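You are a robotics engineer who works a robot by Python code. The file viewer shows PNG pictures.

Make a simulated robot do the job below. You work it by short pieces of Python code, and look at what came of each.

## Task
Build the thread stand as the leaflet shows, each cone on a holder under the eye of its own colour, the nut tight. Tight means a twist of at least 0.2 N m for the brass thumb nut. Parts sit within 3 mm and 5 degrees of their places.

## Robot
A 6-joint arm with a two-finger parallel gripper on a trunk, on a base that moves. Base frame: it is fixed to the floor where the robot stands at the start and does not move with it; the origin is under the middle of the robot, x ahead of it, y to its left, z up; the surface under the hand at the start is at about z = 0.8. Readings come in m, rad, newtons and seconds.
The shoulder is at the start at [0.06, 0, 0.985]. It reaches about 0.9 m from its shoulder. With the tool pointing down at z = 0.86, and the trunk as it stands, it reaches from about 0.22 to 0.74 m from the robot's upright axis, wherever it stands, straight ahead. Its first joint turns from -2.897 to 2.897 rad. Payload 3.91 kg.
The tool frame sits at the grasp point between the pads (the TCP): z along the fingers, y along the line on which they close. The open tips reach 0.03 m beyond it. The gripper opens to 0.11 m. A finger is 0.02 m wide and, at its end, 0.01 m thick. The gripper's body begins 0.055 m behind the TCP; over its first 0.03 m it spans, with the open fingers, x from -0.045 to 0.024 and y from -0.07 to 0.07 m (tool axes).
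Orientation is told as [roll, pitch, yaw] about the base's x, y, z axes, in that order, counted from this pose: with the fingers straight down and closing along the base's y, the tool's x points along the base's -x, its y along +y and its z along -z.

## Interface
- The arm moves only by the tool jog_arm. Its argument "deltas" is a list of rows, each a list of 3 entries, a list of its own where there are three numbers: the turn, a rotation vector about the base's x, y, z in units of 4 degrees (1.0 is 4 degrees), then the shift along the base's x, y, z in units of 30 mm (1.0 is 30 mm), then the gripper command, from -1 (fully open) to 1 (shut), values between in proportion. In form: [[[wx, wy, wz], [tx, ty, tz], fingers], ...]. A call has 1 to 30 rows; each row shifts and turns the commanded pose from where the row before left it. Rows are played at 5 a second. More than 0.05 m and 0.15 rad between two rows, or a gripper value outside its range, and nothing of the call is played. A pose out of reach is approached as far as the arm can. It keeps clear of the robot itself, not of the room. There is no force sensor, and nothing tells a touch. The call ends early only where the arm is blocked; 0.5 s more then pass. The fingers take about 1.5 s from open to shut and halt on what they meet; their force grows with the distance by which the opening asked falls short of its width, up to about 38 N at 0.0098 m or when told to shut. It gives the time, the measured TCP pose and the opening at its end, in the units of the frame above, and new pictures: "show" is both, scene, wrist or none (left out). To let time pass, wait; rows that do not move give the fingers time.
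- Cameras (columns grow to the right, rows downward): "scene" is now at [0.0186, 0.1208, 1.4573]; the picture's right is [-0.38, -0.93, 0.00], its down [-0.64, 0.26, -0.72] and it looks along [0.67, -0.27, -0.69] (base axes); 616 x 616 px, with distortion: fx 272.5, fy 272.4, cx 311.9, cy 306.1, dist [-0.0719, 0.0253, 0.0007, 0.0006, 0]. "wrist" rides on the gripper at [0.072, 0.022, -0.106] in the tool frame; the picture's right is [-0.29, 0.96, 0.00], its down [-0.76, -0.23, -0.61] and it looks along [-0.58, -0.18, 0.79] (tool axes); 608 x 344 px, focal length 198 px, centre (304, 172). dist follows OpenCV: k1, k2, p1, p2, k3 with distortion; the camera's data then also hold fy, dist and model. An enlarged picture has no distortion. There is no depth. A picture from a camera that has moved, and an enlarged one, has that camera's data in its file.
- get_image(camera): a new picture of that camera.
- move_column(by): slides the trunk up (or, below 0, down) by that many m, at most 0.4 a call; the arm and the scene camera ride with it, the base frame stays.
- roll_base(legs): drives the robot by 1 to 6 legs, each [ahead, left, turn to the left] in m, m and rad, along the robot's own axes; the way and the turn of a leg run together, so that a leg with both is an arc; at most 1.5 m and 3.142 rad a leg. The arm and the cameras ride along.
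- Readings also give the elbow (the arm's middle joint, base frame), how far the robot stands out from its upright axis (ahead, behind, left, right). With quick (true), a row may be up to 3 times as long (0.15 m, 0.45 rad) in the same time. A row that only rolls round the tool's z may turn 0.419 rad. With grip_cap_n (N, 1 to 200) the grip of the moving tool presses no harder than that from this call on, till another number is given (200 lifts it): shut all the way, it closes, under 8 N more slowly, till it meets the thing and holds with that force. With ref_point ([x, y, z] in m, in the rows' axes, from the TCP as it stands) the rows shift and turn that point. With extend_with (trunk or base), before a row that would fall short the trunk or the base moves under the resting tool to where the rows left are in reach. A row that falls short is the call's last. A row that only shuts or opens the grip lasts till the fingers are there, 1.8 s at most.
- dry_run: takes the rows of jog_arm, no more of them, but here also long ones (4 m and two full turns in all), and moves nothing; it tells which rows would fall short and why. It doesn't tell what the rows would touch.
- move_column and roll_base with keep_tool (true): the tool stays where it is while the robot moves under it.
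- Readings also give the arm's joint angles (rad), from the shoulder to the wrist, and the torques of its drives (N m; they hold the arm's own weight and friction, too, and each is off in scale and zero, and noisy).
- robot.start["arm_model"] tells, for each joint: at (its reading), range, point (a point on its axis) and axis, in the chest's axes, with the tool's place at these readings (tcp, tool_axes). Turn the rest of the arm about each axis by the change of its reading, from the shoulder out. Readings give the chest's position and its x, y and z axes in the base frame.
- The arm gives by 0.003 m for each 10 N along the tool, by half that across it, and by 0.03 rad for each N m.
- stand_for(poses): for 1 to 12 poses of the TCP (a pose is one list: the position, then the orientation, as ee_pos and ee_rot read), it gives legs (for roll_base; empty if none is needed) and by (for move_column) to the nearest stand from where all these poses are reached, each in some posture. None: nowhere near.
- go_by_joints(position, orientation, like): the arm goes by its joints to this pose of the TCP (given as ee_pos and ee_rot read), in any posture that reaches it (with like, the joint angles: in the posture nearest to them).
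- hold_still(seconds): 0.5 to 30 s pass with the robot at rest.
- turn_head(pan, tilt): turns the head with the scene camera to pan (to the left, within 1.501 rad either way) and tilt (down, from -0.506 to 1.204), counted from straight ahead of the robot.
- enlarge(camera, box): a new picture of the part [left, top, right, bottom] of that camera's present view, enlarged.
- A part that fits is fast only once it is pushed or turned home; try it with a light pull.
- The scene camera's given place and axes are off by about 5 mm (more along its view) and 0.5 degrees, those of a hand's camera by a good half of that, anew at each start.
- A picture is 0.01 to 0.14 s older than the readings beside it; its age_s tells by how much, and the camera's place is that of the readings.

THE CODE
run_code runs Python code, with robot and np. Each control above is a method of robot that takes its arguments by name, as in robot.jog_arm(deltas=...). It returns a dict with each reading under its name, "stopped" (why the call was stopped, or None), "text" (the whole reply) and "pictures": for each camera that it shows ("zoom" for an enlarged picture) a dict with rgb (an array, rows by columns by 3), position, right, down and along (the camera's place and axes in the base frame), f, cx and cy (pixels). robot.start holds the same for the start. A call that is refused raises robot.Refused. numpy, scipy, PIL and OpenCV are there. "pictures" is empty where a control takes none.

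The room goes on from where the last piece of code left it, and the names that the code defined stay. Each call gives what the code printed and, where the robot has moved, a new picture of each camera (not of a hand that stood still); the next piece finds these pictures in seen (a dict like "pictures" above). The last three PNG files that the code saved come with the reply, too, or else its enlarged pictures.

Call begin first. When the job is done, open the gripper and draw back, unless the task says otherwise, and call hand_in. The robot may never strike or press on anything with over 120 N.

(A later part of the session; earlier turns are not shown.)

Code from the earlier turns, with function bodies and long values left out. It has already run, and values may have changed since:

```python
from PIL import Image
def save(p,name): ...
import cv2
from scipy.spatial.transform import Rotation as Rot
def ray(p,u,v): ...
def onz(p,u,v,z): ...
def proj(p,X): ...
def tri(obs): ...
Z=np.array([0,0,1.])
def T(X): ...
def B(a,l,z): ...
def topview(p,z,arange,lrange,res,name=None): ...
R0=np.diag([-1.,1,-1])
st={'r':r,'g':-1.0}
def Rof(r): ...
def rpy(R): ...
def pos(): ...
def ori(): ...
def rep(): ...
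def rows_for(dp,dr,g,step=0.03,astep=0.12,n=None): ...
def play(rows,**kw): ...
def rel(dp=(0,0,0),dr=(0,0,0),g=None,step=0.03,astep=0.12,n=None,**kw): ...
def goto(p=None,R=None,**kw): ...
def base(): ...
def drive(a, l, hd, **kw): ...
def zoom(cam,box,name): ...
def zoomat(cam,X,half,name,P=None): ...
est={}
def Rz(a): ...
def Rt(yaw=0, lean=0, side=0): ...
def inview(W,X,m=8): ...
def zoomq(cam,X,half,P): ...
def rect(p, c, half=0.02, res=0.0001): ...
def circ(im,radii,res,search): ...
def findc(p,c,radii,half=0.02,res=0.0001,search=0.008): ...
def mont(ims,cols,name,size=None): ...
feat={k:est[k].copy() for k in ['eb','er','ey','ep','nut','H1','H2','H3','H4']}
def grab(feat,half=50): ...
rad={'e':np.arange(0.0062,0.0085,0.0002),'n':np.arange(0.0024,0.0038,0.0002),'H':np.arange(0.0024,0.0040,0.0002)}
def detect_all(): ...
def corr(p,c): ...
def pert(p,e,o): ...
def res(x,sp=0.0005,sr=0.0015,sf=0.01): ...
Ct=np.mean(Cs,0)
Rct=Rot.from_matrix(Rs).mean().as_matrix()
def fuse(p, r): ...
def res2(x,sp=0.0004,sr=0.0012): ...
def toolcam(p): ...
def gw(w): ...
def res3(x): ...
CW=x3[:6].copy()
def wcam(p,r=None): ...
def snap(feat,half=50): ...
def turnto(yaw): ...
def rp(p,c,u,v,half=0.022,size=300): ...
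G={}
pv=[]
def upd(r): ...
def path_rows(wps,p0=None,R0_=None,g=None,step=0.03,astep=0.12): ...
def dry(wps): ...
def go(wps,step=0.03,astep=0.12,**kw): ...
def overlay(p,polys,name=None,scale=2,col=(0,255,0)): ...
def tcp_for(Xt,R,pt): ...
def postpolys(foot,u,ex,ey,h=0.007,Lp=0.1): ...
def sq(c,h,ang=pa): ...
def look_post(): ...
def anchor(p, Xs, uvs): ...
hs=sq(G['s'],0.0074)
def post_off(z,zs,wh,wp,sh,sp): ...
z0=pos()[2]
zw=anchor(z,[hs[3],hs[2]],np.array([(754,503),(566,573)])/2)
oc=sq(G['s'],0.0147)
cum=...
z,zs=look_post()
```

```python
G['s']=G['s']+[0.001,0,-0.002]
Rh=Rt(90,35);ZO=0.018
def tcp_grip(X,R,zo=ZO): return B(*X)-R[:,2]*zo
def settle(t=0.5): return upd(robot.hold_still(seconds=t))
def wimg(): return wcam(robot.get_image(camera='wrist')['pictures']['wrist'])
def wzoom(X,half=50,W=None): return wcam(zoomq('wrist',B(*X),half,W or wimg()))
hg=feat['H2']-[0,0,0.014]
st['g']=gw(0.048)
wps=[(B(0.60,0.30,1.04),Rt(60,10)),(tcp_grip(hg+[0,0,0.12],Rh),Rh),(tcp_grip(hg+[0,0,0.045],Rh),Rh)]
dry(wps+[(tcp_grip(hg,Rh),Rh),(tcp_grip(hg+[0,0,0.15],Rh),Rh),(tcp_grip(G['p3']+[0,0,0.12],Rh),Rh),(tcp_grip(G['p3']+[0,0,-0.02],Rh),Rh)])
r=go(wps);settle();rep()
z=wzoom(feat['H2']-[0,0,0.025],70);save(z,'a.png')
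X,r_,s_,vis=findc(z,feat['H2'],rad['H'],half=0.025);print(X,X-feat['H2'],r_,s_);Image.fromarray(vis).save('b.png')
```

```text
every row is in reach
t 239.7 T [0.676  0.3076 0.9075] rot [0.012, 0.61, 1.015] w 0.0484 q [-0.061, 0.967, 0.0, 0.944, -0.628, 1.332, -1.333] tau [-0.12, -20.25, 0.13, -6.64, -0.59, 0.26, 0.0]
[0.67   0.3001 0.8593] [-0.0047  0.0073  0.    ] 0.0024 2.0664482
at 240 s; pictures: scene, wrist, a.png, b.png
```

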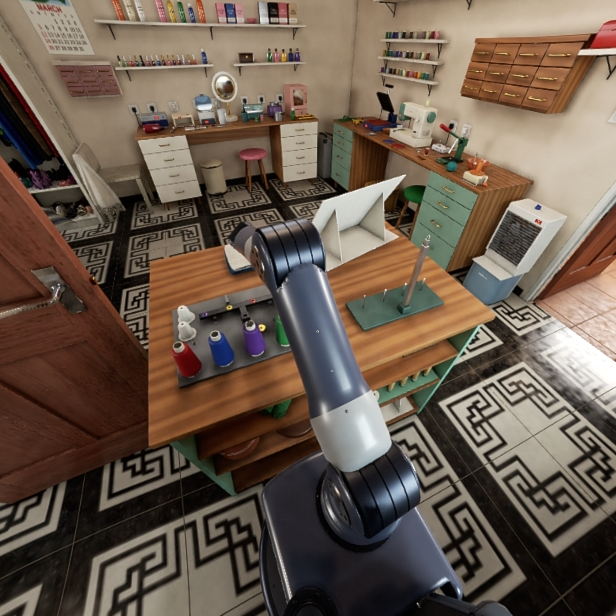

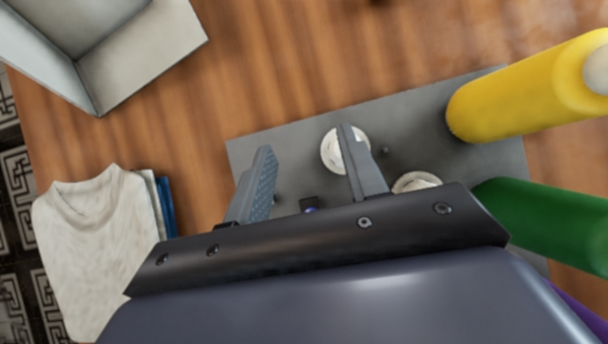

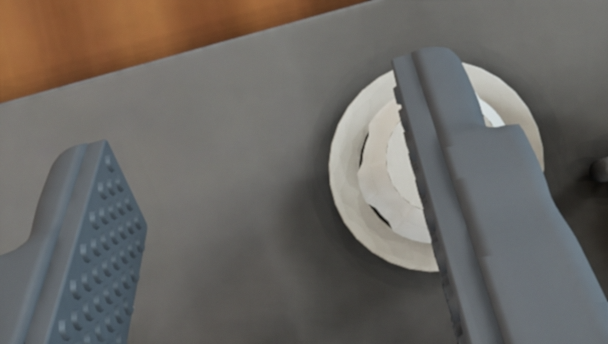

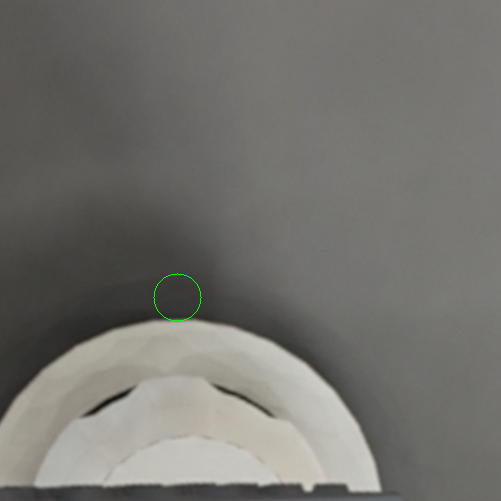

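```python
W=wimg()
def circ3(c,r_,n=36): return [B(c[0]+r_*np.cos(t),c[1]+r_*np.sin(t),c[2]) for t in np.linspace(0,2*np.pi,n,endpoint=False)]
polys=[circ3(feat['eb'],0.008)]+[circ3(feat[k],0.011) for k in ['H1','H2']]+[circ3(np.r_[feat[k][:2],0.811],0.024) for k in ['H1','H2']]+[circ3(np.r_[est['cy'][:2],0.922],0.012)]
overlay(W,polys,'a.png');print(T(W['position']),st['r']['robot x, y, heading'])
print(T(onz(W,226,141,0.806)),T(onz(W,508,64,0.806)),T(onz(W,385,150,0.812)))
Wp=wcam(pv[2]['W'],pv[2]['r']) if False else pv[2]['W'];print(T(onz(Wp,221,412-344,0.806)),T(onz(Wp,397,359-344,0.812)))
```

```text
[0.655  0.3059 1.0318] [0.2339, 0.3177, -0.57]
[0.7808 0.2517 0.806 ] [0.4777 0.256  0.806 ] [0.6051 0.3082 0.812 ]
[0.7829 0.2522 0.806 ] [0.6059 0.3086 0.812 ]
at 240 s; pictures: a.png
```

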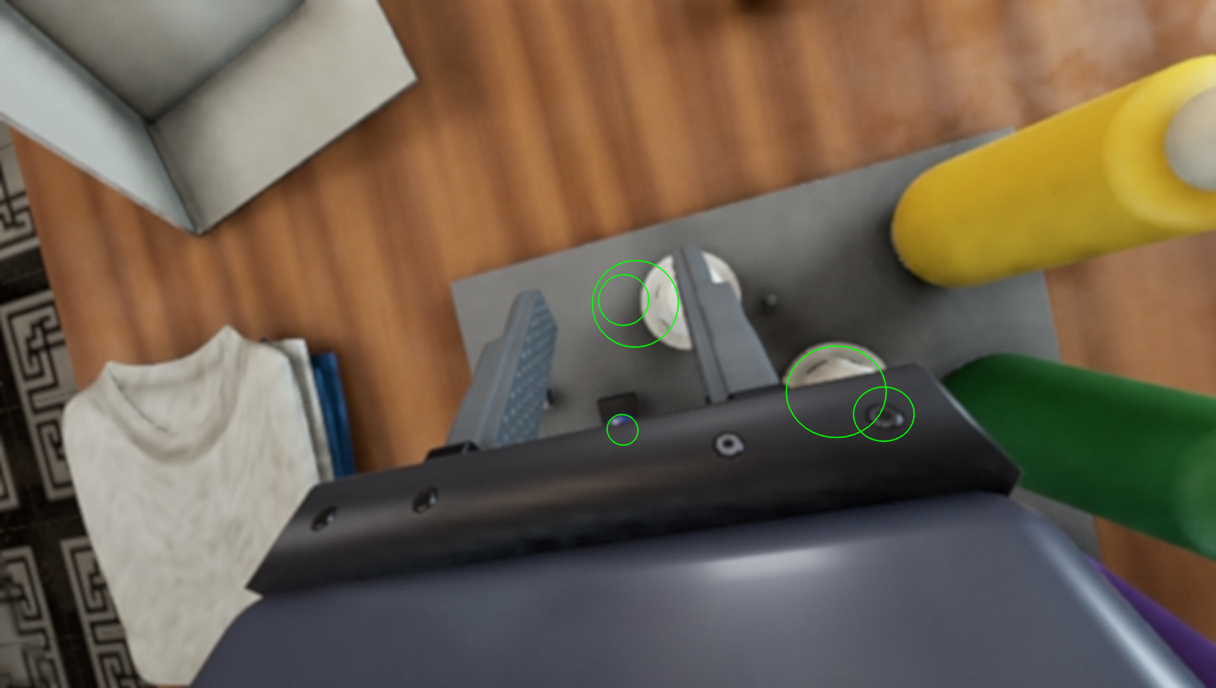

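```python
def camat(p_t,rot):
    R=Rot.from_euler('xyz',rot).as_matrix()@R0;q=dict(f=198.2,cx=304,cy=172,position=B(*p_t)+R@Ct);q['right'],q['down'],q['along']=(R@Rct).T;return corr(q,CW)
c=camat([0.4513,0.2788,1.0778],[0.002,-0.002,-0.564])
print(proj(c,[B(*feat['H2']),B(0.645,0.298,0.859),B(0.6747,0.2928,0.808),B(0.645,0.298,0.808)]))
r=rel(B(0,0,0.03));r=rel(g=gw(0.08));r=rel(B(-0.03,0.005,0));settle();rep()
feat['H2']=np.array([0.645,0.298,0.8594])
z=wzoom(feat['H2']-[0,0,0.025],70);save(z,'a.png')
X,r_,s_,vis=findc(z,feat['H2'],rad['H'],half=0.025);print(X,X-feat['H2'],r_,s_);Image.fromarray(vis).save('b.png')
```

```text
[[341.4618 186.4492]
 [341.2966 175.5028]
 [338.3045 171.9099]
 [338.0263 161.4544]]
t 243.0 T [0.6448 0.3121 0.9372] rot [0.005, 0.611, 1.008] w 0.0804 q [-0.073, 0.846, 0.0, 1.075, -0.634, 1.326, -1.311] tau [-0.24, -18.37, 0.05, -6.55, -0.63, 0.26, -0.02]
[0.6448 0.2982 0.8594] [-0.0002  0.0002  0.    ] 0.0032 25.66021
at 243 s; pictures: scene, wrist, a.png, b.png
```

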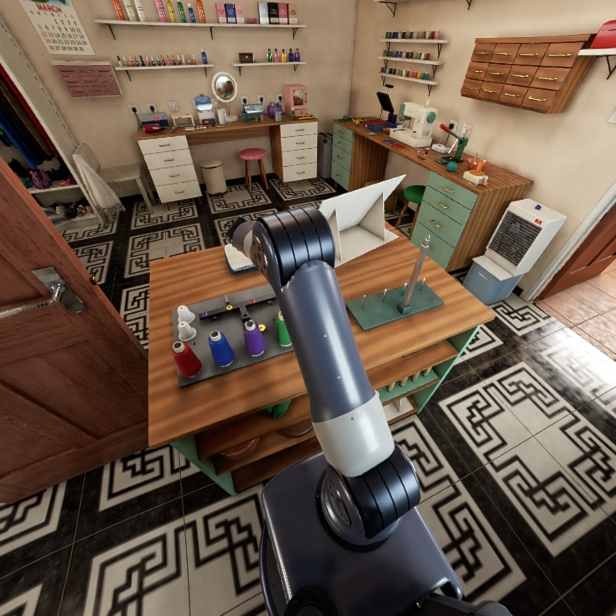

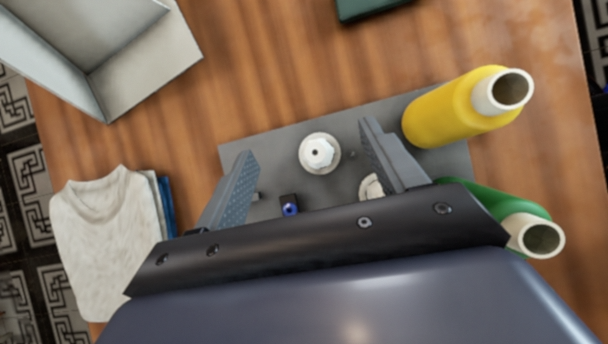

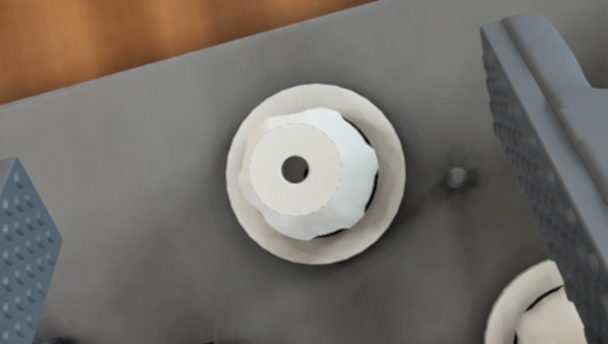

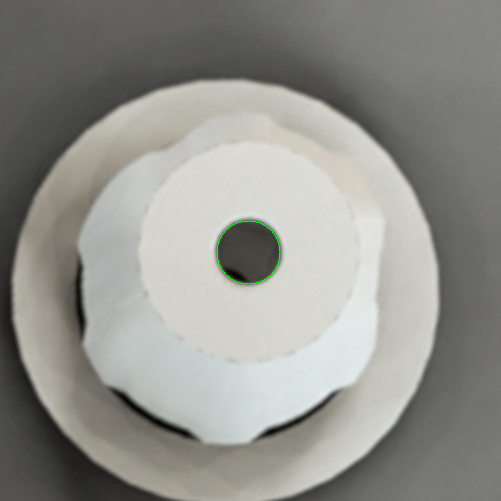

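```python
feat['H2']=X.copy();hg=feat['H2']-[0,0,0.014]
st['g']=gw(0.054)
r=go([(tcp_grip(hg+[0,0,0.035],Rh),Rh)],step=0.015);settle();rep()
z=wzoom(feat['H2']-[0,0,0.025],70)
X,r_,s_,vis=findc(z,feat['H2'],rad['H'],half=0.025);print(X,X-feat['H2'],r_,s_)
if s_>10 and np.linalg.norm(X-feat['H2'])<0.004:
    hg=X-[0,0,0.014]
    r=go([(tcp_grip(hg,Rh),Rh)],step=0.008);settle();rep()
    z=wzoom(feat['H2']-[0,0,0.025],90)
    X,r_,s_,vis=findc(z,feat['H2'],rad['H'],half=0.025);print(X,X-feat['H2'],r_,s_)
    print('top in tool',ori().T@(B(*X)-pos()),'grip offset',X-[0,0,0.014]-T(pos()+ori()[:,2]*ZO))
save(z,'a.png')
```

```text
t 244.4 T [0.6445 0.3049 0.8933] rot [0.0, 0.605, 1.007] w 0.0545 q [-0.061, 0.897, 0.0, 1.119, -0.644, 1.239, -1.262] tau [-0.14, -19.33, 0.07, -6.19, -0.64, 0.23, 0.04]
[0.6455 0.2972 0.8594] [ 0.0007 -0.001   0.    ] 0.0034000000000000002 24.989594
t 246.3 T [0.6457 0.3077 0.8624] rot [0.006, 0.613, 1.011] w 0.0545 q [-0.066, 0.953, 0.0, 1.127, -0.667, 1.196, -1.215] tau [-0.3, -20.17, 0.25, -5.77, -0.61, 0.23, 0.02]
[0.6454 0.2981 0.8594] [ 0.0006 -0.0001  0.    ] 0.0034000000000000002 21.961842
top in tool [0.0061 0.0003 0.008 ] grip offset [-0.0002  0.0008 -0.0023]
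at 246 s; pictures: scene, wrist, a.png
```

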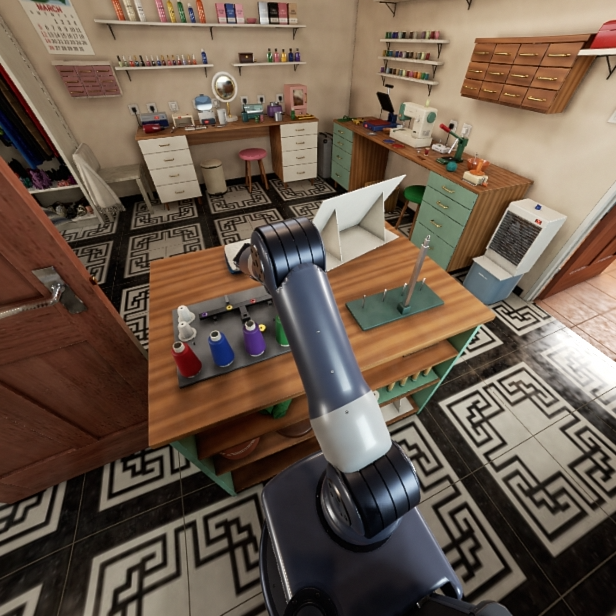

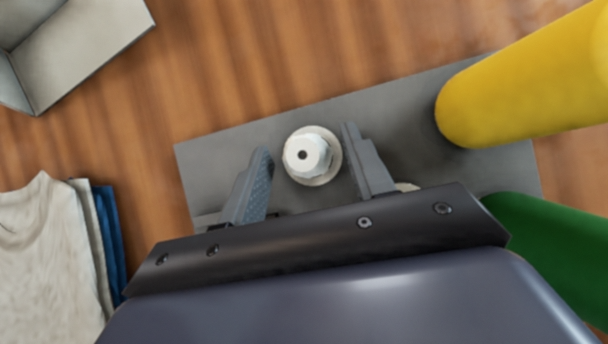

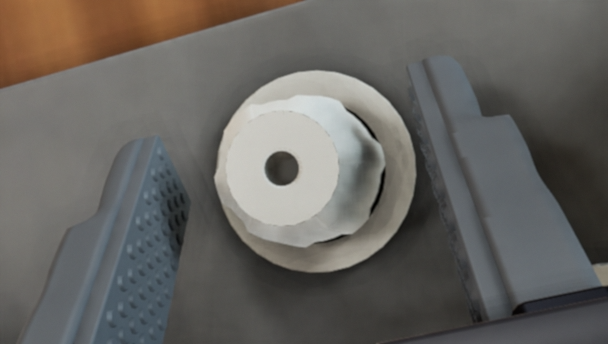

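```python
r=rel(B(0,0,-0.003),n=2);settle();rep()
def rawzoom(box=(240,115,380,194)): return robot.enlarge(camera='wrist',box=list(box))['pictures']['zoom']
z_pre=rawzoom();R_pre=ori();p_pre=pos()
r=rel(g=gw(0.038));r=rel(g=1.0,grip_cap_n=22);settle(0.8);rep()
z_grip=rawzoom()
r=rel(B(0,0,0.04),step=0.008);settle();rep()
z_lift=rawzoom()
mont([z_pre['rgb'],z_grip['rgb'],z_lift['rgb']],2,'a.png')
# circles in a tool-fixed frame whose axis is the vertical at the grasp
def vframe(p,R):
    # camera of picture p expressed in a frame with origin TCP and world axes as for tool orientation R
    q=toolcam(p);q['position']=R@q['position']
    for k in ['right','down','along']: q[k]=R@q[k]
    return q
def holder_fit(p,R,ztop,guess=(0,-0.0103)):
    q=vframe(p,R)
    Xt,r1,s1,v1=findc(q,[guess[0],guess[1],ztop],np.arange(0.003,0.0037,0.0001),half=0.014,res=0.00005,search=0.006)
    Xf,r2,s2,v2=findc(q,[guess[0],guess[1],ztop-0.0485],np.arange(0.024,0.029,0.0002),half=0.036,res=0.0001,search=0.006)
    print('top',Xt,round(r1,5),round(float(s1),1),'flange',Xf,round(r2,5),round(float(s2),1))
    return Xt,Xf,[cv2.resize(v1,(400,400)),cv2.resize(v2,(400,400))]
zt=0.8594-p_pre[2];ims=[]
for p in [z_pre,z_grip,z_lift]:
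    Xt,Xf,v=holder_fit(p,R_pre,zt);ims+=v
mont([ims[i] for i in [0,2,4,1,3,5]],3,'b.png')
```

```text
t 247.6 T [0.6462 0.3072 0.8587] rot [0.006, 0.613, 1.011] w 0.0545 q [-0.068, 0.96, 0.0, 1.127, -0.667, 1.192, -1.211] tau [-0.38, -19.71, 0.21, -5.76, -0.63, 0.28, 0.01]
t 250.2 T [0.646  0.3074 0.8591] rot [-0.002, 0.614, 1.005] w 0.0311 q [-0.068, 0.956, 0.0, 1.133, -0.668, 1.185, -1.206] tau [-0.44, -19.22, 0.11, -5.65, -0.48, 0.13, 0.02]
t 252.2 T [0.645  0.3109 0.8994] rot [-0.002, 0.613, 1.006] w 0.0311 q [-0.072, 0.892, 0.0, 1.117, -0.649, 1.25, -1.257] tau [-0.11, -19.18, 0.25, -6.11, -0.68, 0.23, 0.05]
top [-0.0006 -0.0099  0.0007] 0.0034 12.2 flange [-0.0003 -0.0101 -0.0478] 0.0266 15.8
top [ 0.0003 -0.0097  0.0007] 0.0033 15.0 flange [ 0.0001 -0.0099 -0.0478] 0.0266 8.1
top [ 0.0003 -0.0097  0.0007] 0.0033 15.3 flange [ 0.0001 -0.0099 -0.0478] 0.0264 8.2
at 252 s; pictures: scene, wrist, a.png, b.png
```

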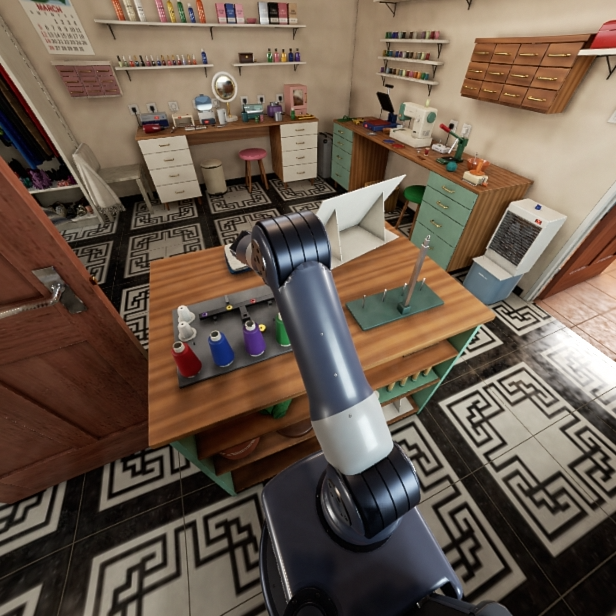

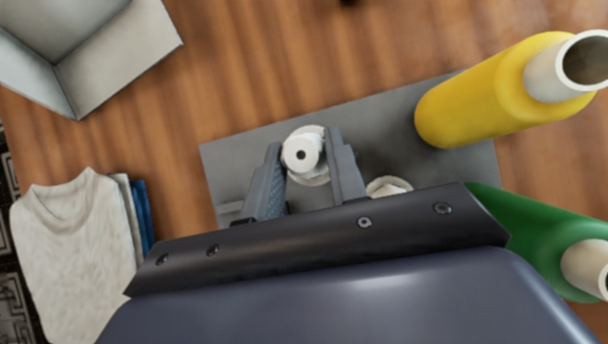

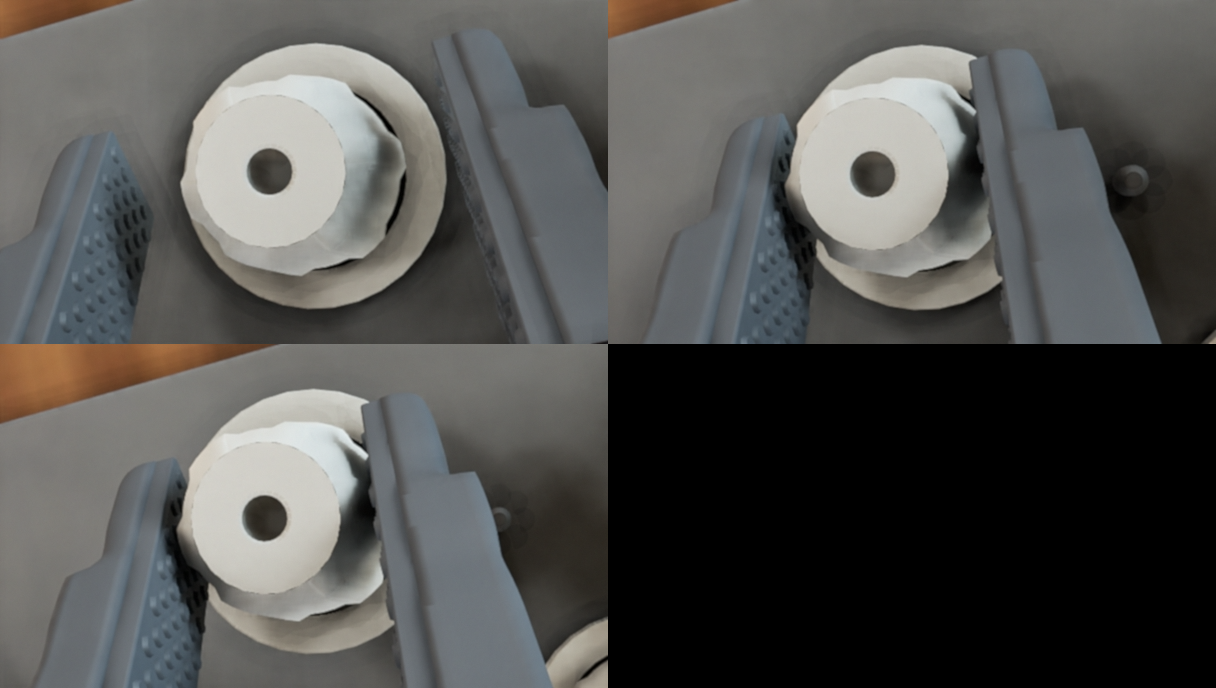

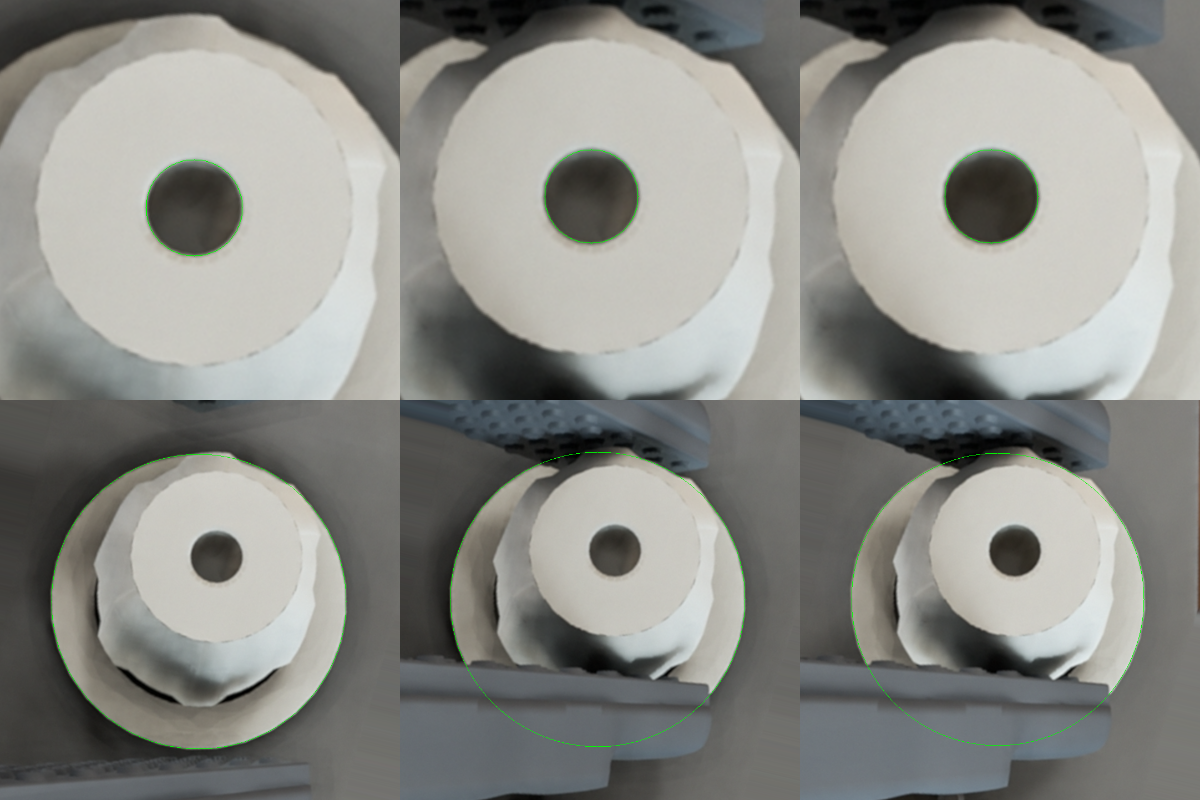

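```python
hb_t=R_pre.T@B(0.0001,-0.0099,0.807-p_pre[2]);hax_t=R_pre.T@Z
print(hb_t)
for k in ['p1','p2','p3','p4']: G[k][2]=0.8695
def pins(ks,ztip=0.8695,show='b.png',search=0.005):
    W=wimg();out={};ims=[]
    for k in ks:
        c=np.r_[G[k][:2],ztip]
        if not inview(W,B(*c)): continue
        z=wzoom(c,40,W);X,r_,s_,vis=findc(z,c,np.arange(0.0014,0.0019,0.0001),half=0.009,res=0.00004,search=search)
        out[k]=X;ims.append(vis);print(k,X,(X-c)[:2]*1000,round(r_,5),round(float(s_),1))
    if show and ims: mont(ims,4,show,300)
    return out,W
def held(pt,W):
    # world place of a tool-fixed point, through the same camera pose as the picture W
    q=toolcam(W);Rc=np.stack([q['right'],q['down'],q['along']],1);Rw=np.stack([W['right'],W['down'],W['along']],1)
    return T(W['position']+Rw@Rc.T@(pt-q['position']))
tg=lambda X,R: tcp_for(np.array(X),R,hb_t)
r=go([(tg([0.645,0.28,0.90],Rh),Rh),(tg([0.62,0.13,0.90],Rh),Rh),(tg(G['p3']+[0,0.045,0.008],Rh),Rh)],step=0.02);settle();rep()
o1,W=pins(['p1','p2','p3']);print('held',held(hb_t,W))
```

```text
[-0.0216 -0.0003  0.048 ]
t 256.4 T [0.5397 0.084  0.9278] rot [-0.002, 0.612, 0.998] w 0.0311 q [0.391, 0.689, 0.0, 1.381, -0.714, 0.946, -1.566] tau [-0.27, -16.73, 0.1, -6.2, -0.59, 0.02, 0.0]
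p2 [ 0.5381 -0.0459  0.8695] [ 0.92 -0.84] 0.0016 8.4
p3 [0.5407 0.0324 0.8695] [1.2  0.08] 0.0015 5.6
held [0.5406 0.0742 0.8764]
at 256 s; pictures: scene, wrist, b.png
```

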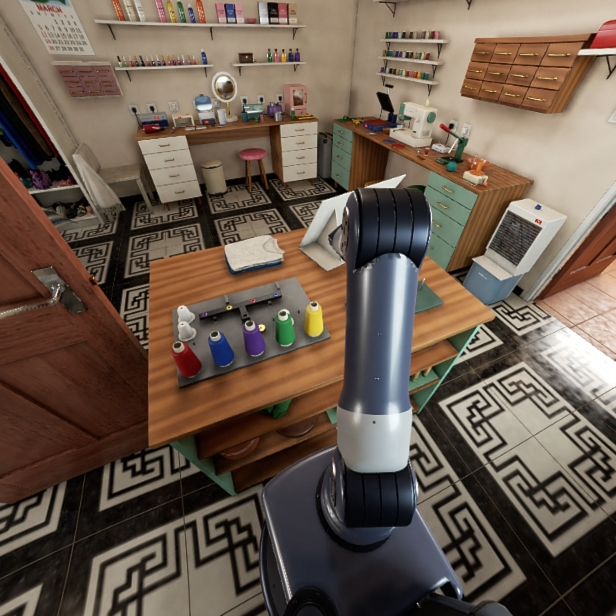

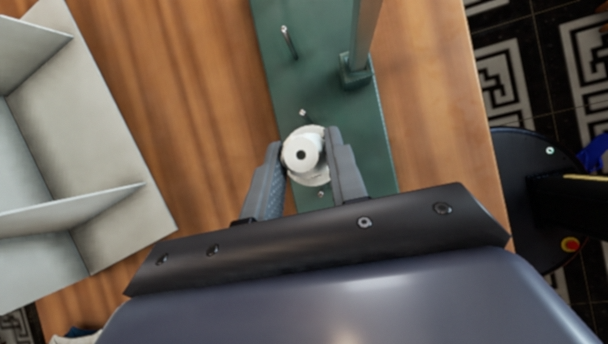

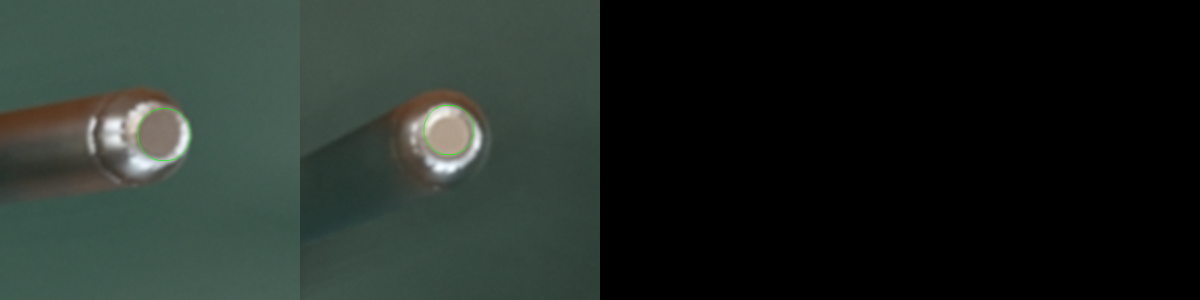

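```python
d=o1['p3']-held(hb_t,W);d[2]=-0.002
r=rel(B(*d),step=0.01);settle();rep()
def pin_err(k,ref,o_ref):
    o,W=pins([ref]);h=held(hb_t,W);e=h-(o[ref]+o_ref[k]-o_ref[ref]);print('err mm',e*1000);return e
e=pin_err('p3','p2',o1)
for i in range(3):
    if np.hypot(*e[:2])<0.0006: break
    rel(B(-0.6*e[0],-0.6*e[1],0),n=1);settle();e=pin_err('p3','p2',o1)
```

```text
t 259.0 T [0.5403 0.0431 0.9271] rot [-0.002, 0.612, 0.998] w 0.0311 q [0.466, 0.735, 0.0, 1.309, -0.698, 0.925, -1.651] tau [0.08, -17.45, -0.01, -6.12, -0.6, -0.02, -0.03]
p2 [ 0.5376 -0.0455  0.8695] [ 0.44 -0.44] 0.0016 6.2
err mm [0.9977 0.5162 5.6736]
p2 [ 0.5376 -0.0465  0.8695] [ 0.44 -1.4 ] 0.0017 5.9
err mm [-0.2151 -0.3087  5.6621]
at 260 s; pictures: scene, wrist, b.png
```

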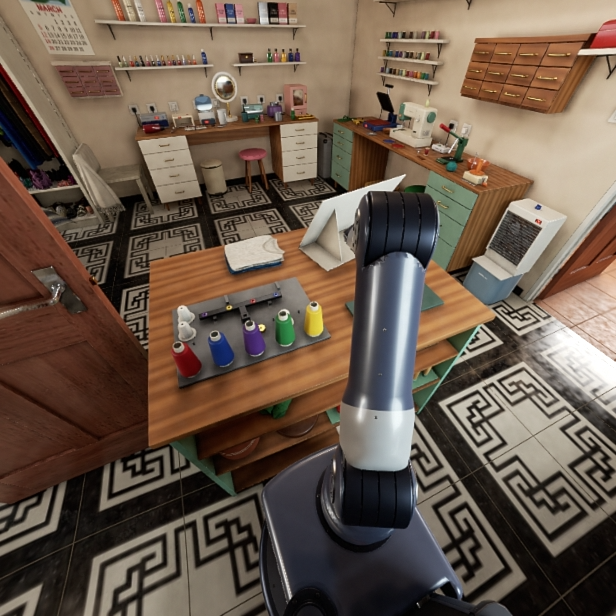

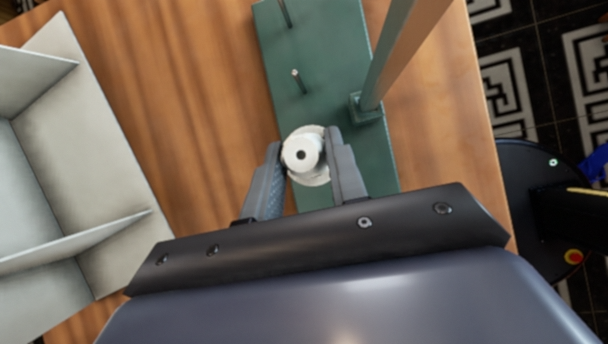

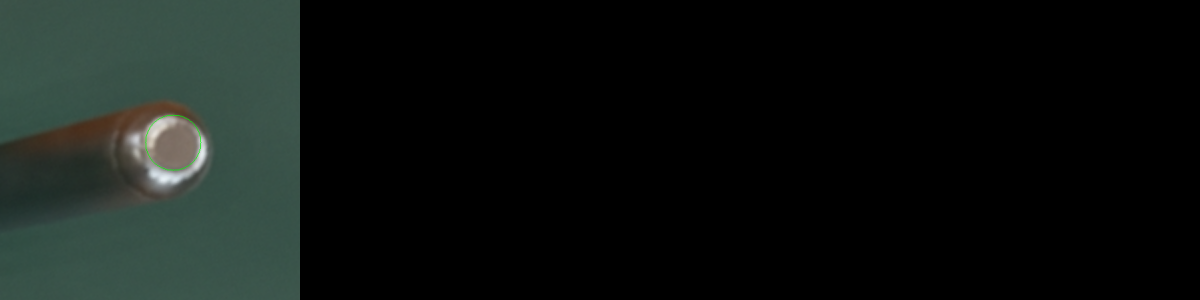

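```python
def guarded(steps,lim2=2.2,lim4=1.3,laglim=0.003,verbose=True,rs=0.0015):
    t0=np.array(st['r']['joint torques']);z0=pos()[2];cum=0
    for dz in steps:
        rel(B(0,0,-dz),step=rs);r=settle();cum+=dz
        dt=np.array(r['joint torques'])-t0;lag=pos()[2]-(z0-cum)
        if verbose: print('cum %.4f'%cum,T(pos()),'lag %.4f'%lag,'dtau',dt.round(2))
        if (dt[1]>lim2 and dt[3]>lim4*0.6) or dt[3]>lim4*1.5 or lag>laglim or r.get('stopped'): return False,cum
    return True,cum
print(guarded([0.004,0.003,0.003,0.003,0.003]))
z=rawzoom();save(z,'a.png');holder_fit(z,R_pre,zt);e=pin_err('p3','p2',o1)
```

```text
cum 0.0040 [0.5381 0.0422 0.9236] lag 0.0004 dtau [-0.14 -0.19 -0.27  0.16  0.   -0.01 -0.03]
cum 0.0070 [0.5384 0.0427 0.9191] lag -0.0011 dtau [-0.16 -0.3   0.09 -0.05  0.02  0.03  0.  ]
cum 0.0100 [0.5401 0.0434 0.9165] lag -0.0007 dtau [-0.3  -0.6   0.22 -0.06  0.01 -0.02 -0.01]
cum 0.0130 [0.5396 0.0421 0.9137] lag -0.0005 dtau [-0.06 -0.2   0.2  -0.1   0.11  0.06 -0.01]
cum 0.0160 [0.54   0.0425 0.9122] lag 0.0010 dtau [-0.31 -0.12  0.05 -0.15  0.09  0.03  0.04]
(True, 0.016)
top [ 0.0003 -0.0097  0.0007] 0.0033 15.0 flange [ 0.     -0.0099 -0.0478] 0.0266 9.1
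p2 [ 0.538  -0.0467  0.8695] [ 0.84 -1.64] 0.0016 6.7
err mm [-0.1788  1.0256 -8.635 ]
at 266 s; pictures: scene, wrist, a.png, b.png
```

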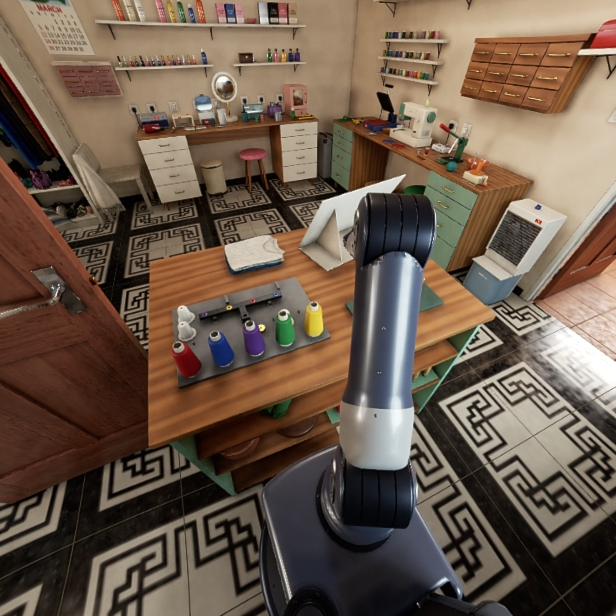

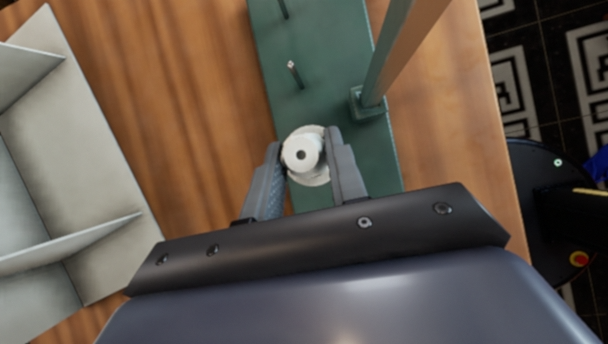

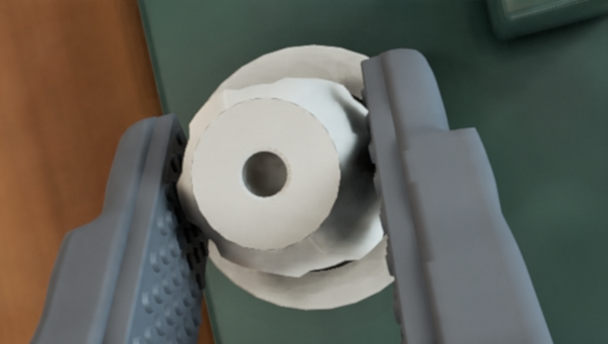

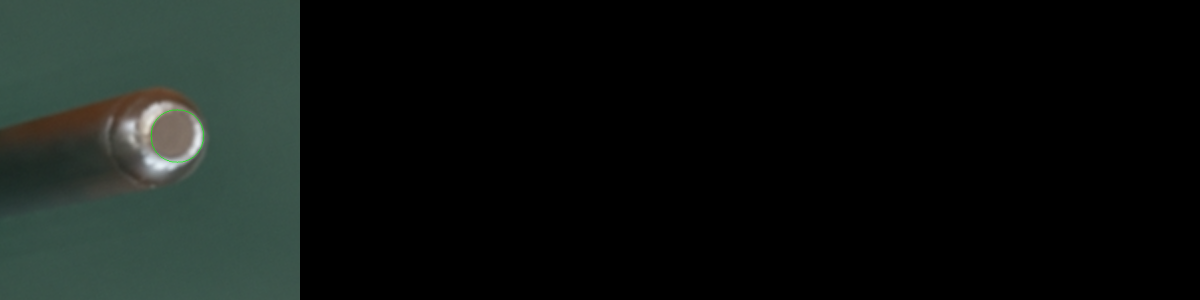

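```python
print(guarded([0.008]*5+[0.003,0.002,0.002,0.002,0.002,0.002]))
z=rawzoom();save(z,'a.png');holder_fit(z,R_pre,zt);e=pin_err('p3','p2',o1)
```

```text
cum 0.0080 [0.5399 0.0416 0.9027] lag -0.0015 dtau [ 0.08 -0.23 -0.25  0.41  0.01  0.12 -0.08]
cum 0.0160 [0.5388 0.0427 0.8934] lag -0.0028 dtau [ 0.54  0.01 -0.16  0.91  0.03  0.24 -0.03]
cum 0.0240 [0.5404 0.0421 0.8863] lag -0.0019 dtau [-0.25 -0.64 -0.24  0.37 -0.04  0.   -0.05]
cum 0.0320 [0.5399 0.0425 0.8795] lag -0.0007 dtau [-0.88 -0.05  0.22  1.32  0.35  0.07 -0.02]
cum 0.0400 [0.5394 0.0412 0.8709] lag -0.0013 dtau [ 1.47 -0.27 -0.05  1.45 -0.11  0.5  -0.09]
cum 0.0430 [0.539  0.0433 0.8691] lag -0.0001 dtau [ 1.83  0.12 -0.09  1.37 -0.19  0.47 -0.05]
cum 0.0450 [0.5395 0.0423 0.868 ] lag 0.0008 dtau [ 1.51  0.02 -0.03  1.34 -0.19  0.46 -0.07]
cum 0.0470 [0.5386 0.0416 0.8638] lag -0.0014 dtau [ 0.35 -0.34  0.08  0.93  0.01  0.26 -0.07]
cum 0.0490 [0.5385 0.0419 0.8634] lag 0.0002 dtau [-0.12  1.42  0.08  2.31  0.39  0.13  0.01]
(False, 0.04900000000000001)
top [ 0.0003 -0.0096  0.0007] 0.0034 13.0 flange [ 0.0001 -0.0099 -0.0478] 0.0266 10.3
p2 [ 0.5375 -0.0462  0.8695] [ 0.32 -1.08] 0.0017 8.9
err mm [ -0.5369   0.144  -57.6463]
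at 281 s; pictures: scene, wrist, a.png, b.png
```

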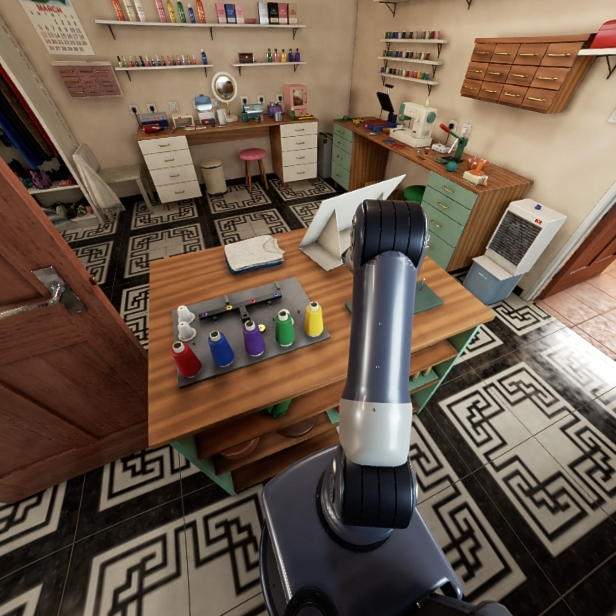

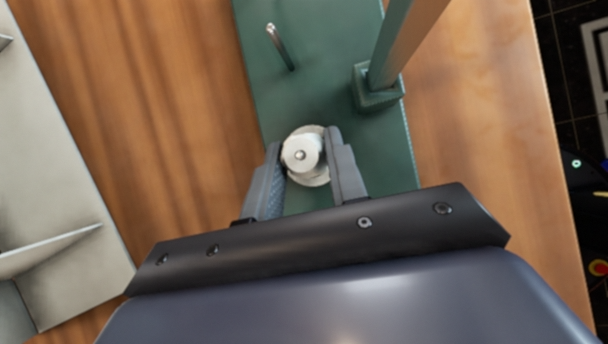

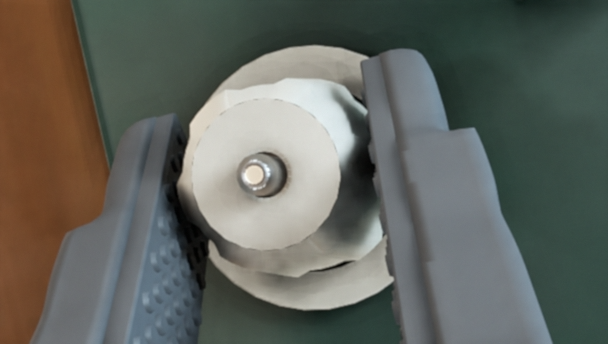

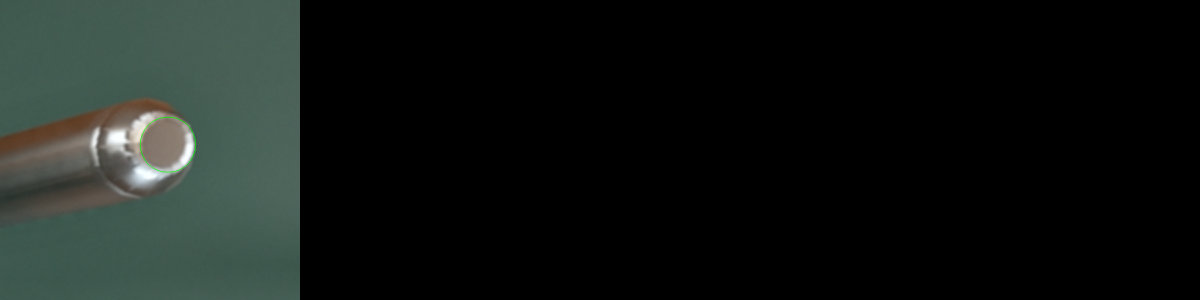

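```python
print(guarded([0.002,0.002],lim2=9,lim4=9,laglim=0.01))
rel(B(0,0,0.0045),n=2);settle();rep()
rel(g=gw(0.046));settle(0.6)
rel(B(0,0.01,0.05),step=0.01);rel(B(0.02,0.10,0.06));rep()
```

```text
cum 0.0020 [0.5386 0.0419 0.8633] lag 0.0019 dtau [-0.63  2.22 -0.29  0.04  0.33 -0.54 -0.02]
cum 0.0040 [0.5385 0.042  0.8633] lag 0.0039 dtau [-0.63  4.35 -0.47  1.95  0.94 -0.35  0.  ]
(True, 0.004)
t 284.0 T [0.5389 0.0413 0.8634] rot [-0.003, 0.61, 0.999] w 0.031 q [0.469, 0.838, 0.0, 1.351, -0.78, 0.815, -1.525] tau [0.08, -17.33, 0.34, -5.52, -0.56, 0.08, -0.02]
t 288.1 T [0.5584 0.153  0.9737] rot [-0.002, 0.613, 0.999] w 0.0459 q [0.244, 0.62, 0.0, 1.344, -0.67, 1.114, -1.527] tau [0.06, -15.47, 0.16, -6.74, -0.53, -0.03, -0.04]
at 288 s; pictures: scene, wrist
```

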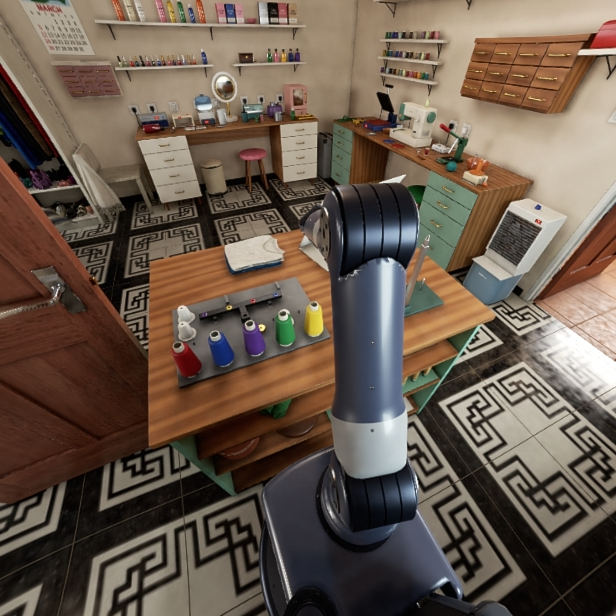

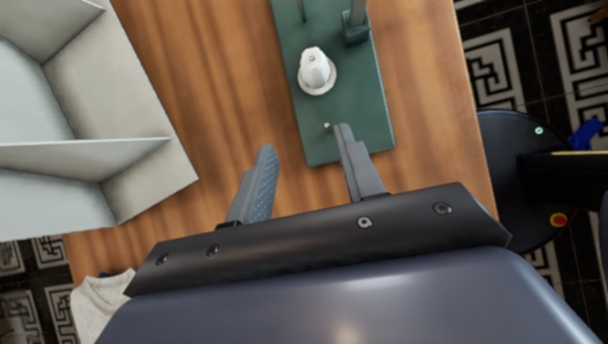

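```python
def locate_holder(k,search=0.008):
    z=wzoom(feat[k]-[0,0,0.02],80)
    X,r_,s_,vis=findc(z,feat[k],np.arange(0.003,0.0037,0.0001),half=0.025,search=search);print(k,X,(X-feat[k])*1000,round(r_,4),round(float(s_),1))
    return X,s_,z
R1=Rt(-30,35);hg=feat['H1']-[0,0,0.0145]
wps=[(B(0.58,0.22,1.04),Rh),(B(0.60,0.33,1.04),Rt(30,15)),(B(0.60,0.35,1.0),Rt(-30,25)),(tcp_grip(hg+[0,0,0.10],R1),R1),(tcp_grip(hg+[0,0,0.05],R1),R1)]
st['g']=gw(0.054)
r=dry(wps+[(tcp_grip(hg,R1),R1)])
if 'every row' in r['text']:
    go(wps);settle();rep();X,s_,z=locate_holder('H1');save(z,'a.png')
```

```text
every row is in reach
t 295.2 T [0.5924 0.3577 0.9095] rot [-0.001, 0.609, -1.086] w 0.0539 q [0.145, 1.03, 0.0, 0.815, 0.216, 1.866, 0.374] tau [-0.21, -21.04, -0.02, -6.26, 0.21, 0.69, 0.02]
H1 [0.5837 0.3625 0.8594] [-0.3 -0.3  0. ] 0.0033 19.0
at 295 s; pictures: scene, wrist, a.png
```

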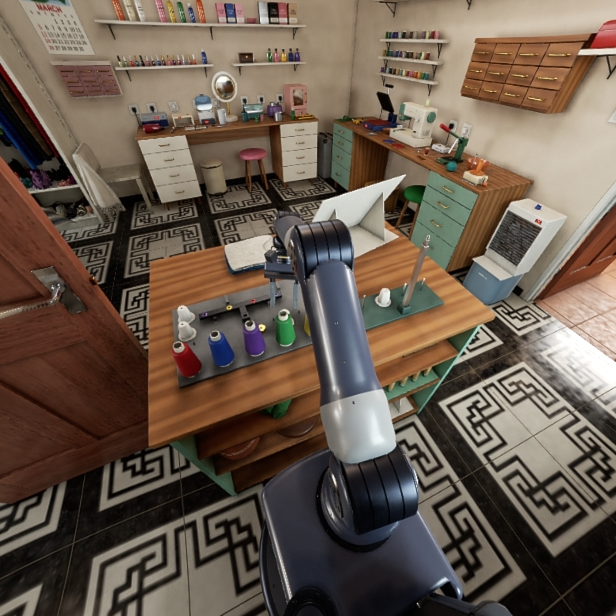

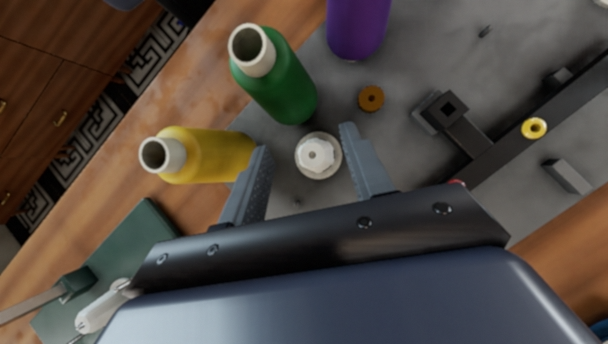

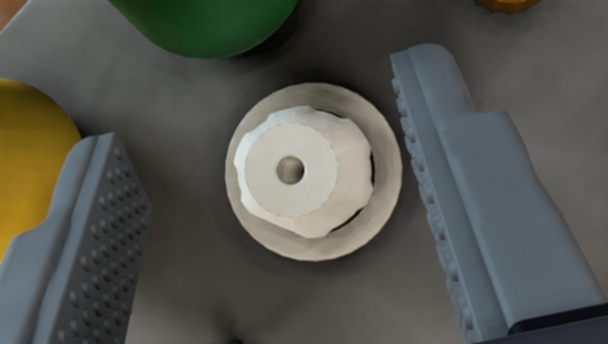

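```python
HOLD={}
def pick_holder(k,R,X,lift=0.05):
    feat[k]=X.copy();hg=X-[0,0,0.0145]
    go([(tcp_grip(hg+[0,0,0.02],R),R)],step=0.012);settle()
    X,s_,z=locate_holder(k)
    if s_<8 or np.linalg.norm(X-feat[k])>0.004: print('holder not where expected');save(z,'a.png');return False
    hg=X-[0,0,0.0145];rel(tcp_grip(hg,R)-pos(),step=0.006);settle()
    for i in range(2):
        X,s_,z=locate_holder(k);off=X-[0,0,0.0145]-T(pos()+ori()[:,2]*ZO);print('grip offset',off*1000)
        if s_<8 or np.abs(off).max()>0.006: save(z,'a.png');return False
        if np.abs(off).max()<0.0015: break
        rel(B(*off)*0.7,n=1);settle()
    rep();Rg=ori();pg=pos();zp=rawzoom()
    rel(g=gw(0.038));rel(g=1.0,grip_cap_n=22);settle(0.8);rep()
    rel(B(0,0,lift),step=0.008);settle();rep();zl=rawzoom()
    zt=0.8594-pg[2];gs=T(Rg[:,2]*ZO)[:2];ims=[]
    for p in [zp,zl]:
        Xt,Xf,v=holder_fit(p,Rg,zt,gs);ims+=v
    mont(ims,4,'b.png',300)
    HOLD.update(R=Rg,zt=zt,gs=gs,pt=Rg.T@B(Xf[0],Xf[1],0.8065-pg[2]),ax=Rg.T@B(*((Xt-Xf)/np.linalg.norm(Xt-Xf))))
    print('tilt deg',np.degrees((Xt-Xf)[:2]/0.0485),HOLD['pt'])
    return True
ok=pick_holder('H1',R1,X)
```

```text
H1 [0.5841 0.3622 0.8594] [ 0.4 -0.3  0. ] 0.0034 12.3
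H1 [0.5832 0.3628 0.8594] [-0.5  0.3  0. ] 0.0034 13.9
grip offset [ 0.1701 -1.6985 -0.8143]
H1 [0.5838 0.3621 0.8594] [ 0.1 -0.4  0. ] 0.0034 13.2
grip offset [-0.1164  0.1182  0.2857]
t 299.3 T [0.5929 0.3568 0.8593] rot [-0.005, 0.612, -1.094] w 0.0539 q [0.147, 1.098, 0.0, 0.845, 0.215, 1.77, 0.358] tau [-0.33, -21.18, 0.1, -5.79, 0.26, 0.63, 0.01]
t 302.3 T [0.5928 0.3574 0.8568] rot [0.001, 0.616, -1.092] w 0.0304 q [0.147, 1.103, 0.0, 0.84, 0.218, 1.775, 0.356] tau [-0.06, -20.17, 0.19, -5.56, 0.12, 0.38, 0.03]
t 304.7 T [0.5934 0.3546 0.9082] rot [0.001, 0.614, -1.092] w 0.0304 q [0.15, 1.037, 0.0, 0.808, 0.222, 1.871, 0.377] tau [-0.05, -20.73, 0.15, -6.13, 0.23, 0.66, -0.03]
top [-0.0095  0.0054  0.0001] 0.0034 9.6 flange [-0.01    0.0053 -0.0484] 0.0266 13.7
top [-0.0093  0.0049  0.0001] 0.0034 11.6 flange [-0.0097  0.0046 -0.0484] 0.0266 7.2
tilt deg [0.4725 0.3544] [-0.0216 -0.0006  0.0494]
at 305 s; pictures: scene, wrist, b.png
```

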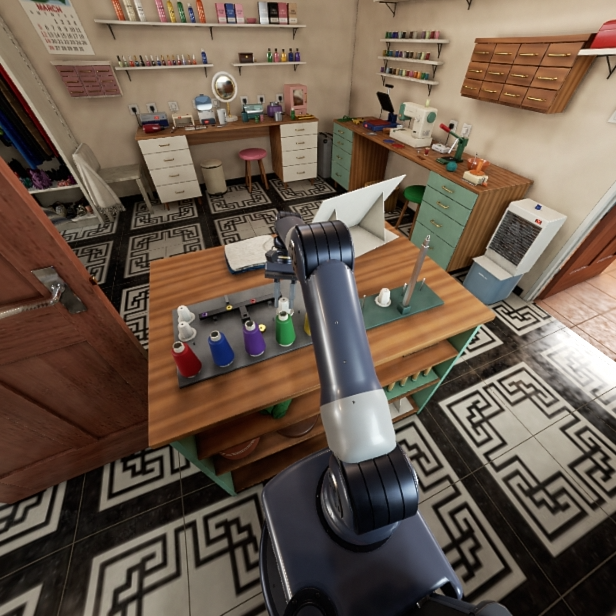

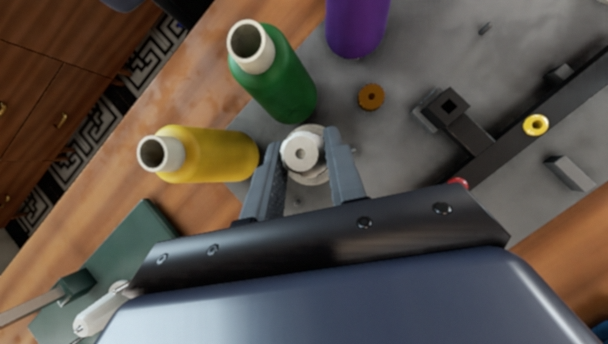

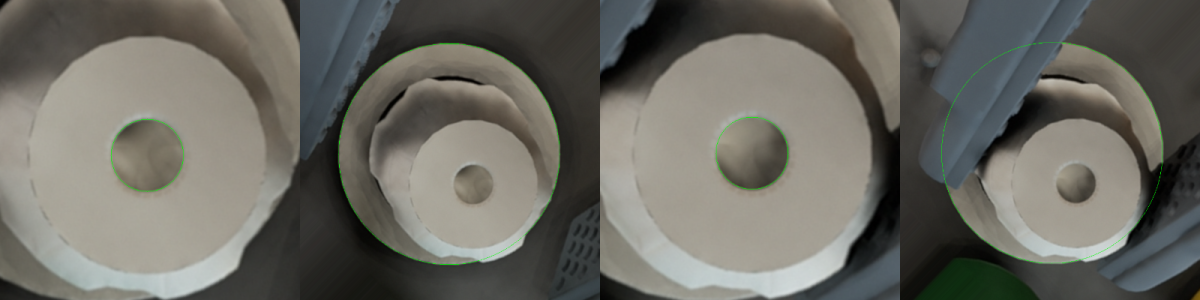

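```python
hb_t=HOLD['pt']
wps=[(B(0.61,0.34,0.95),Rt(-30,28)),(B(0.61,0.32,1.01),Rt(-30,15)),(B(0.61,0.26,1.02),Rt(40,15)),(B(0.60,0.20,1.0),Rh),(tg(G['p4']+[0.01,0.05,0.04],Rh),Rh),(tg(G['p4']+[0,0.045,0.008],Rh),Rh)]
r=dry(wps)
if 'every row' in r['text']:
    go(wps,step=0.02);settle();rep()
    o1,W=pins(['p3','p4']);print('held',held(hb_t,W));holder_fit(rawzoom(),HOLD['R'],HOLD['zt'],HOLD['gs'])
```

```text
every row is in reach
t 312.5 T [0.5409 0.1656 0.9304] rot [0.004, 0.603, 1.008] w 0.0304 q [0.229, 0.634, 0.0, 1.47, -0.71, 1.012, -1.426] tau [-0.35, -15.63, 0.16, -6.13, -0.67, 0.12, -0.01]
p3 [0.5393 0.0316 0.8695] [-0.24 -0.76] 0.0014 10.7
p4 [0.5419 0.1096 0.8695] [ 0.2  -0.04] 0.0015 5.4
held [0.5418 0.1548 0.8773]
top [-0.0093  0.0049  0.0001] 0.0034 15.5 flange [-0.0096  0.0047 -0.0484] 0.0266 8.3
at 312 s; pictures: scene, wrist, b.png
```

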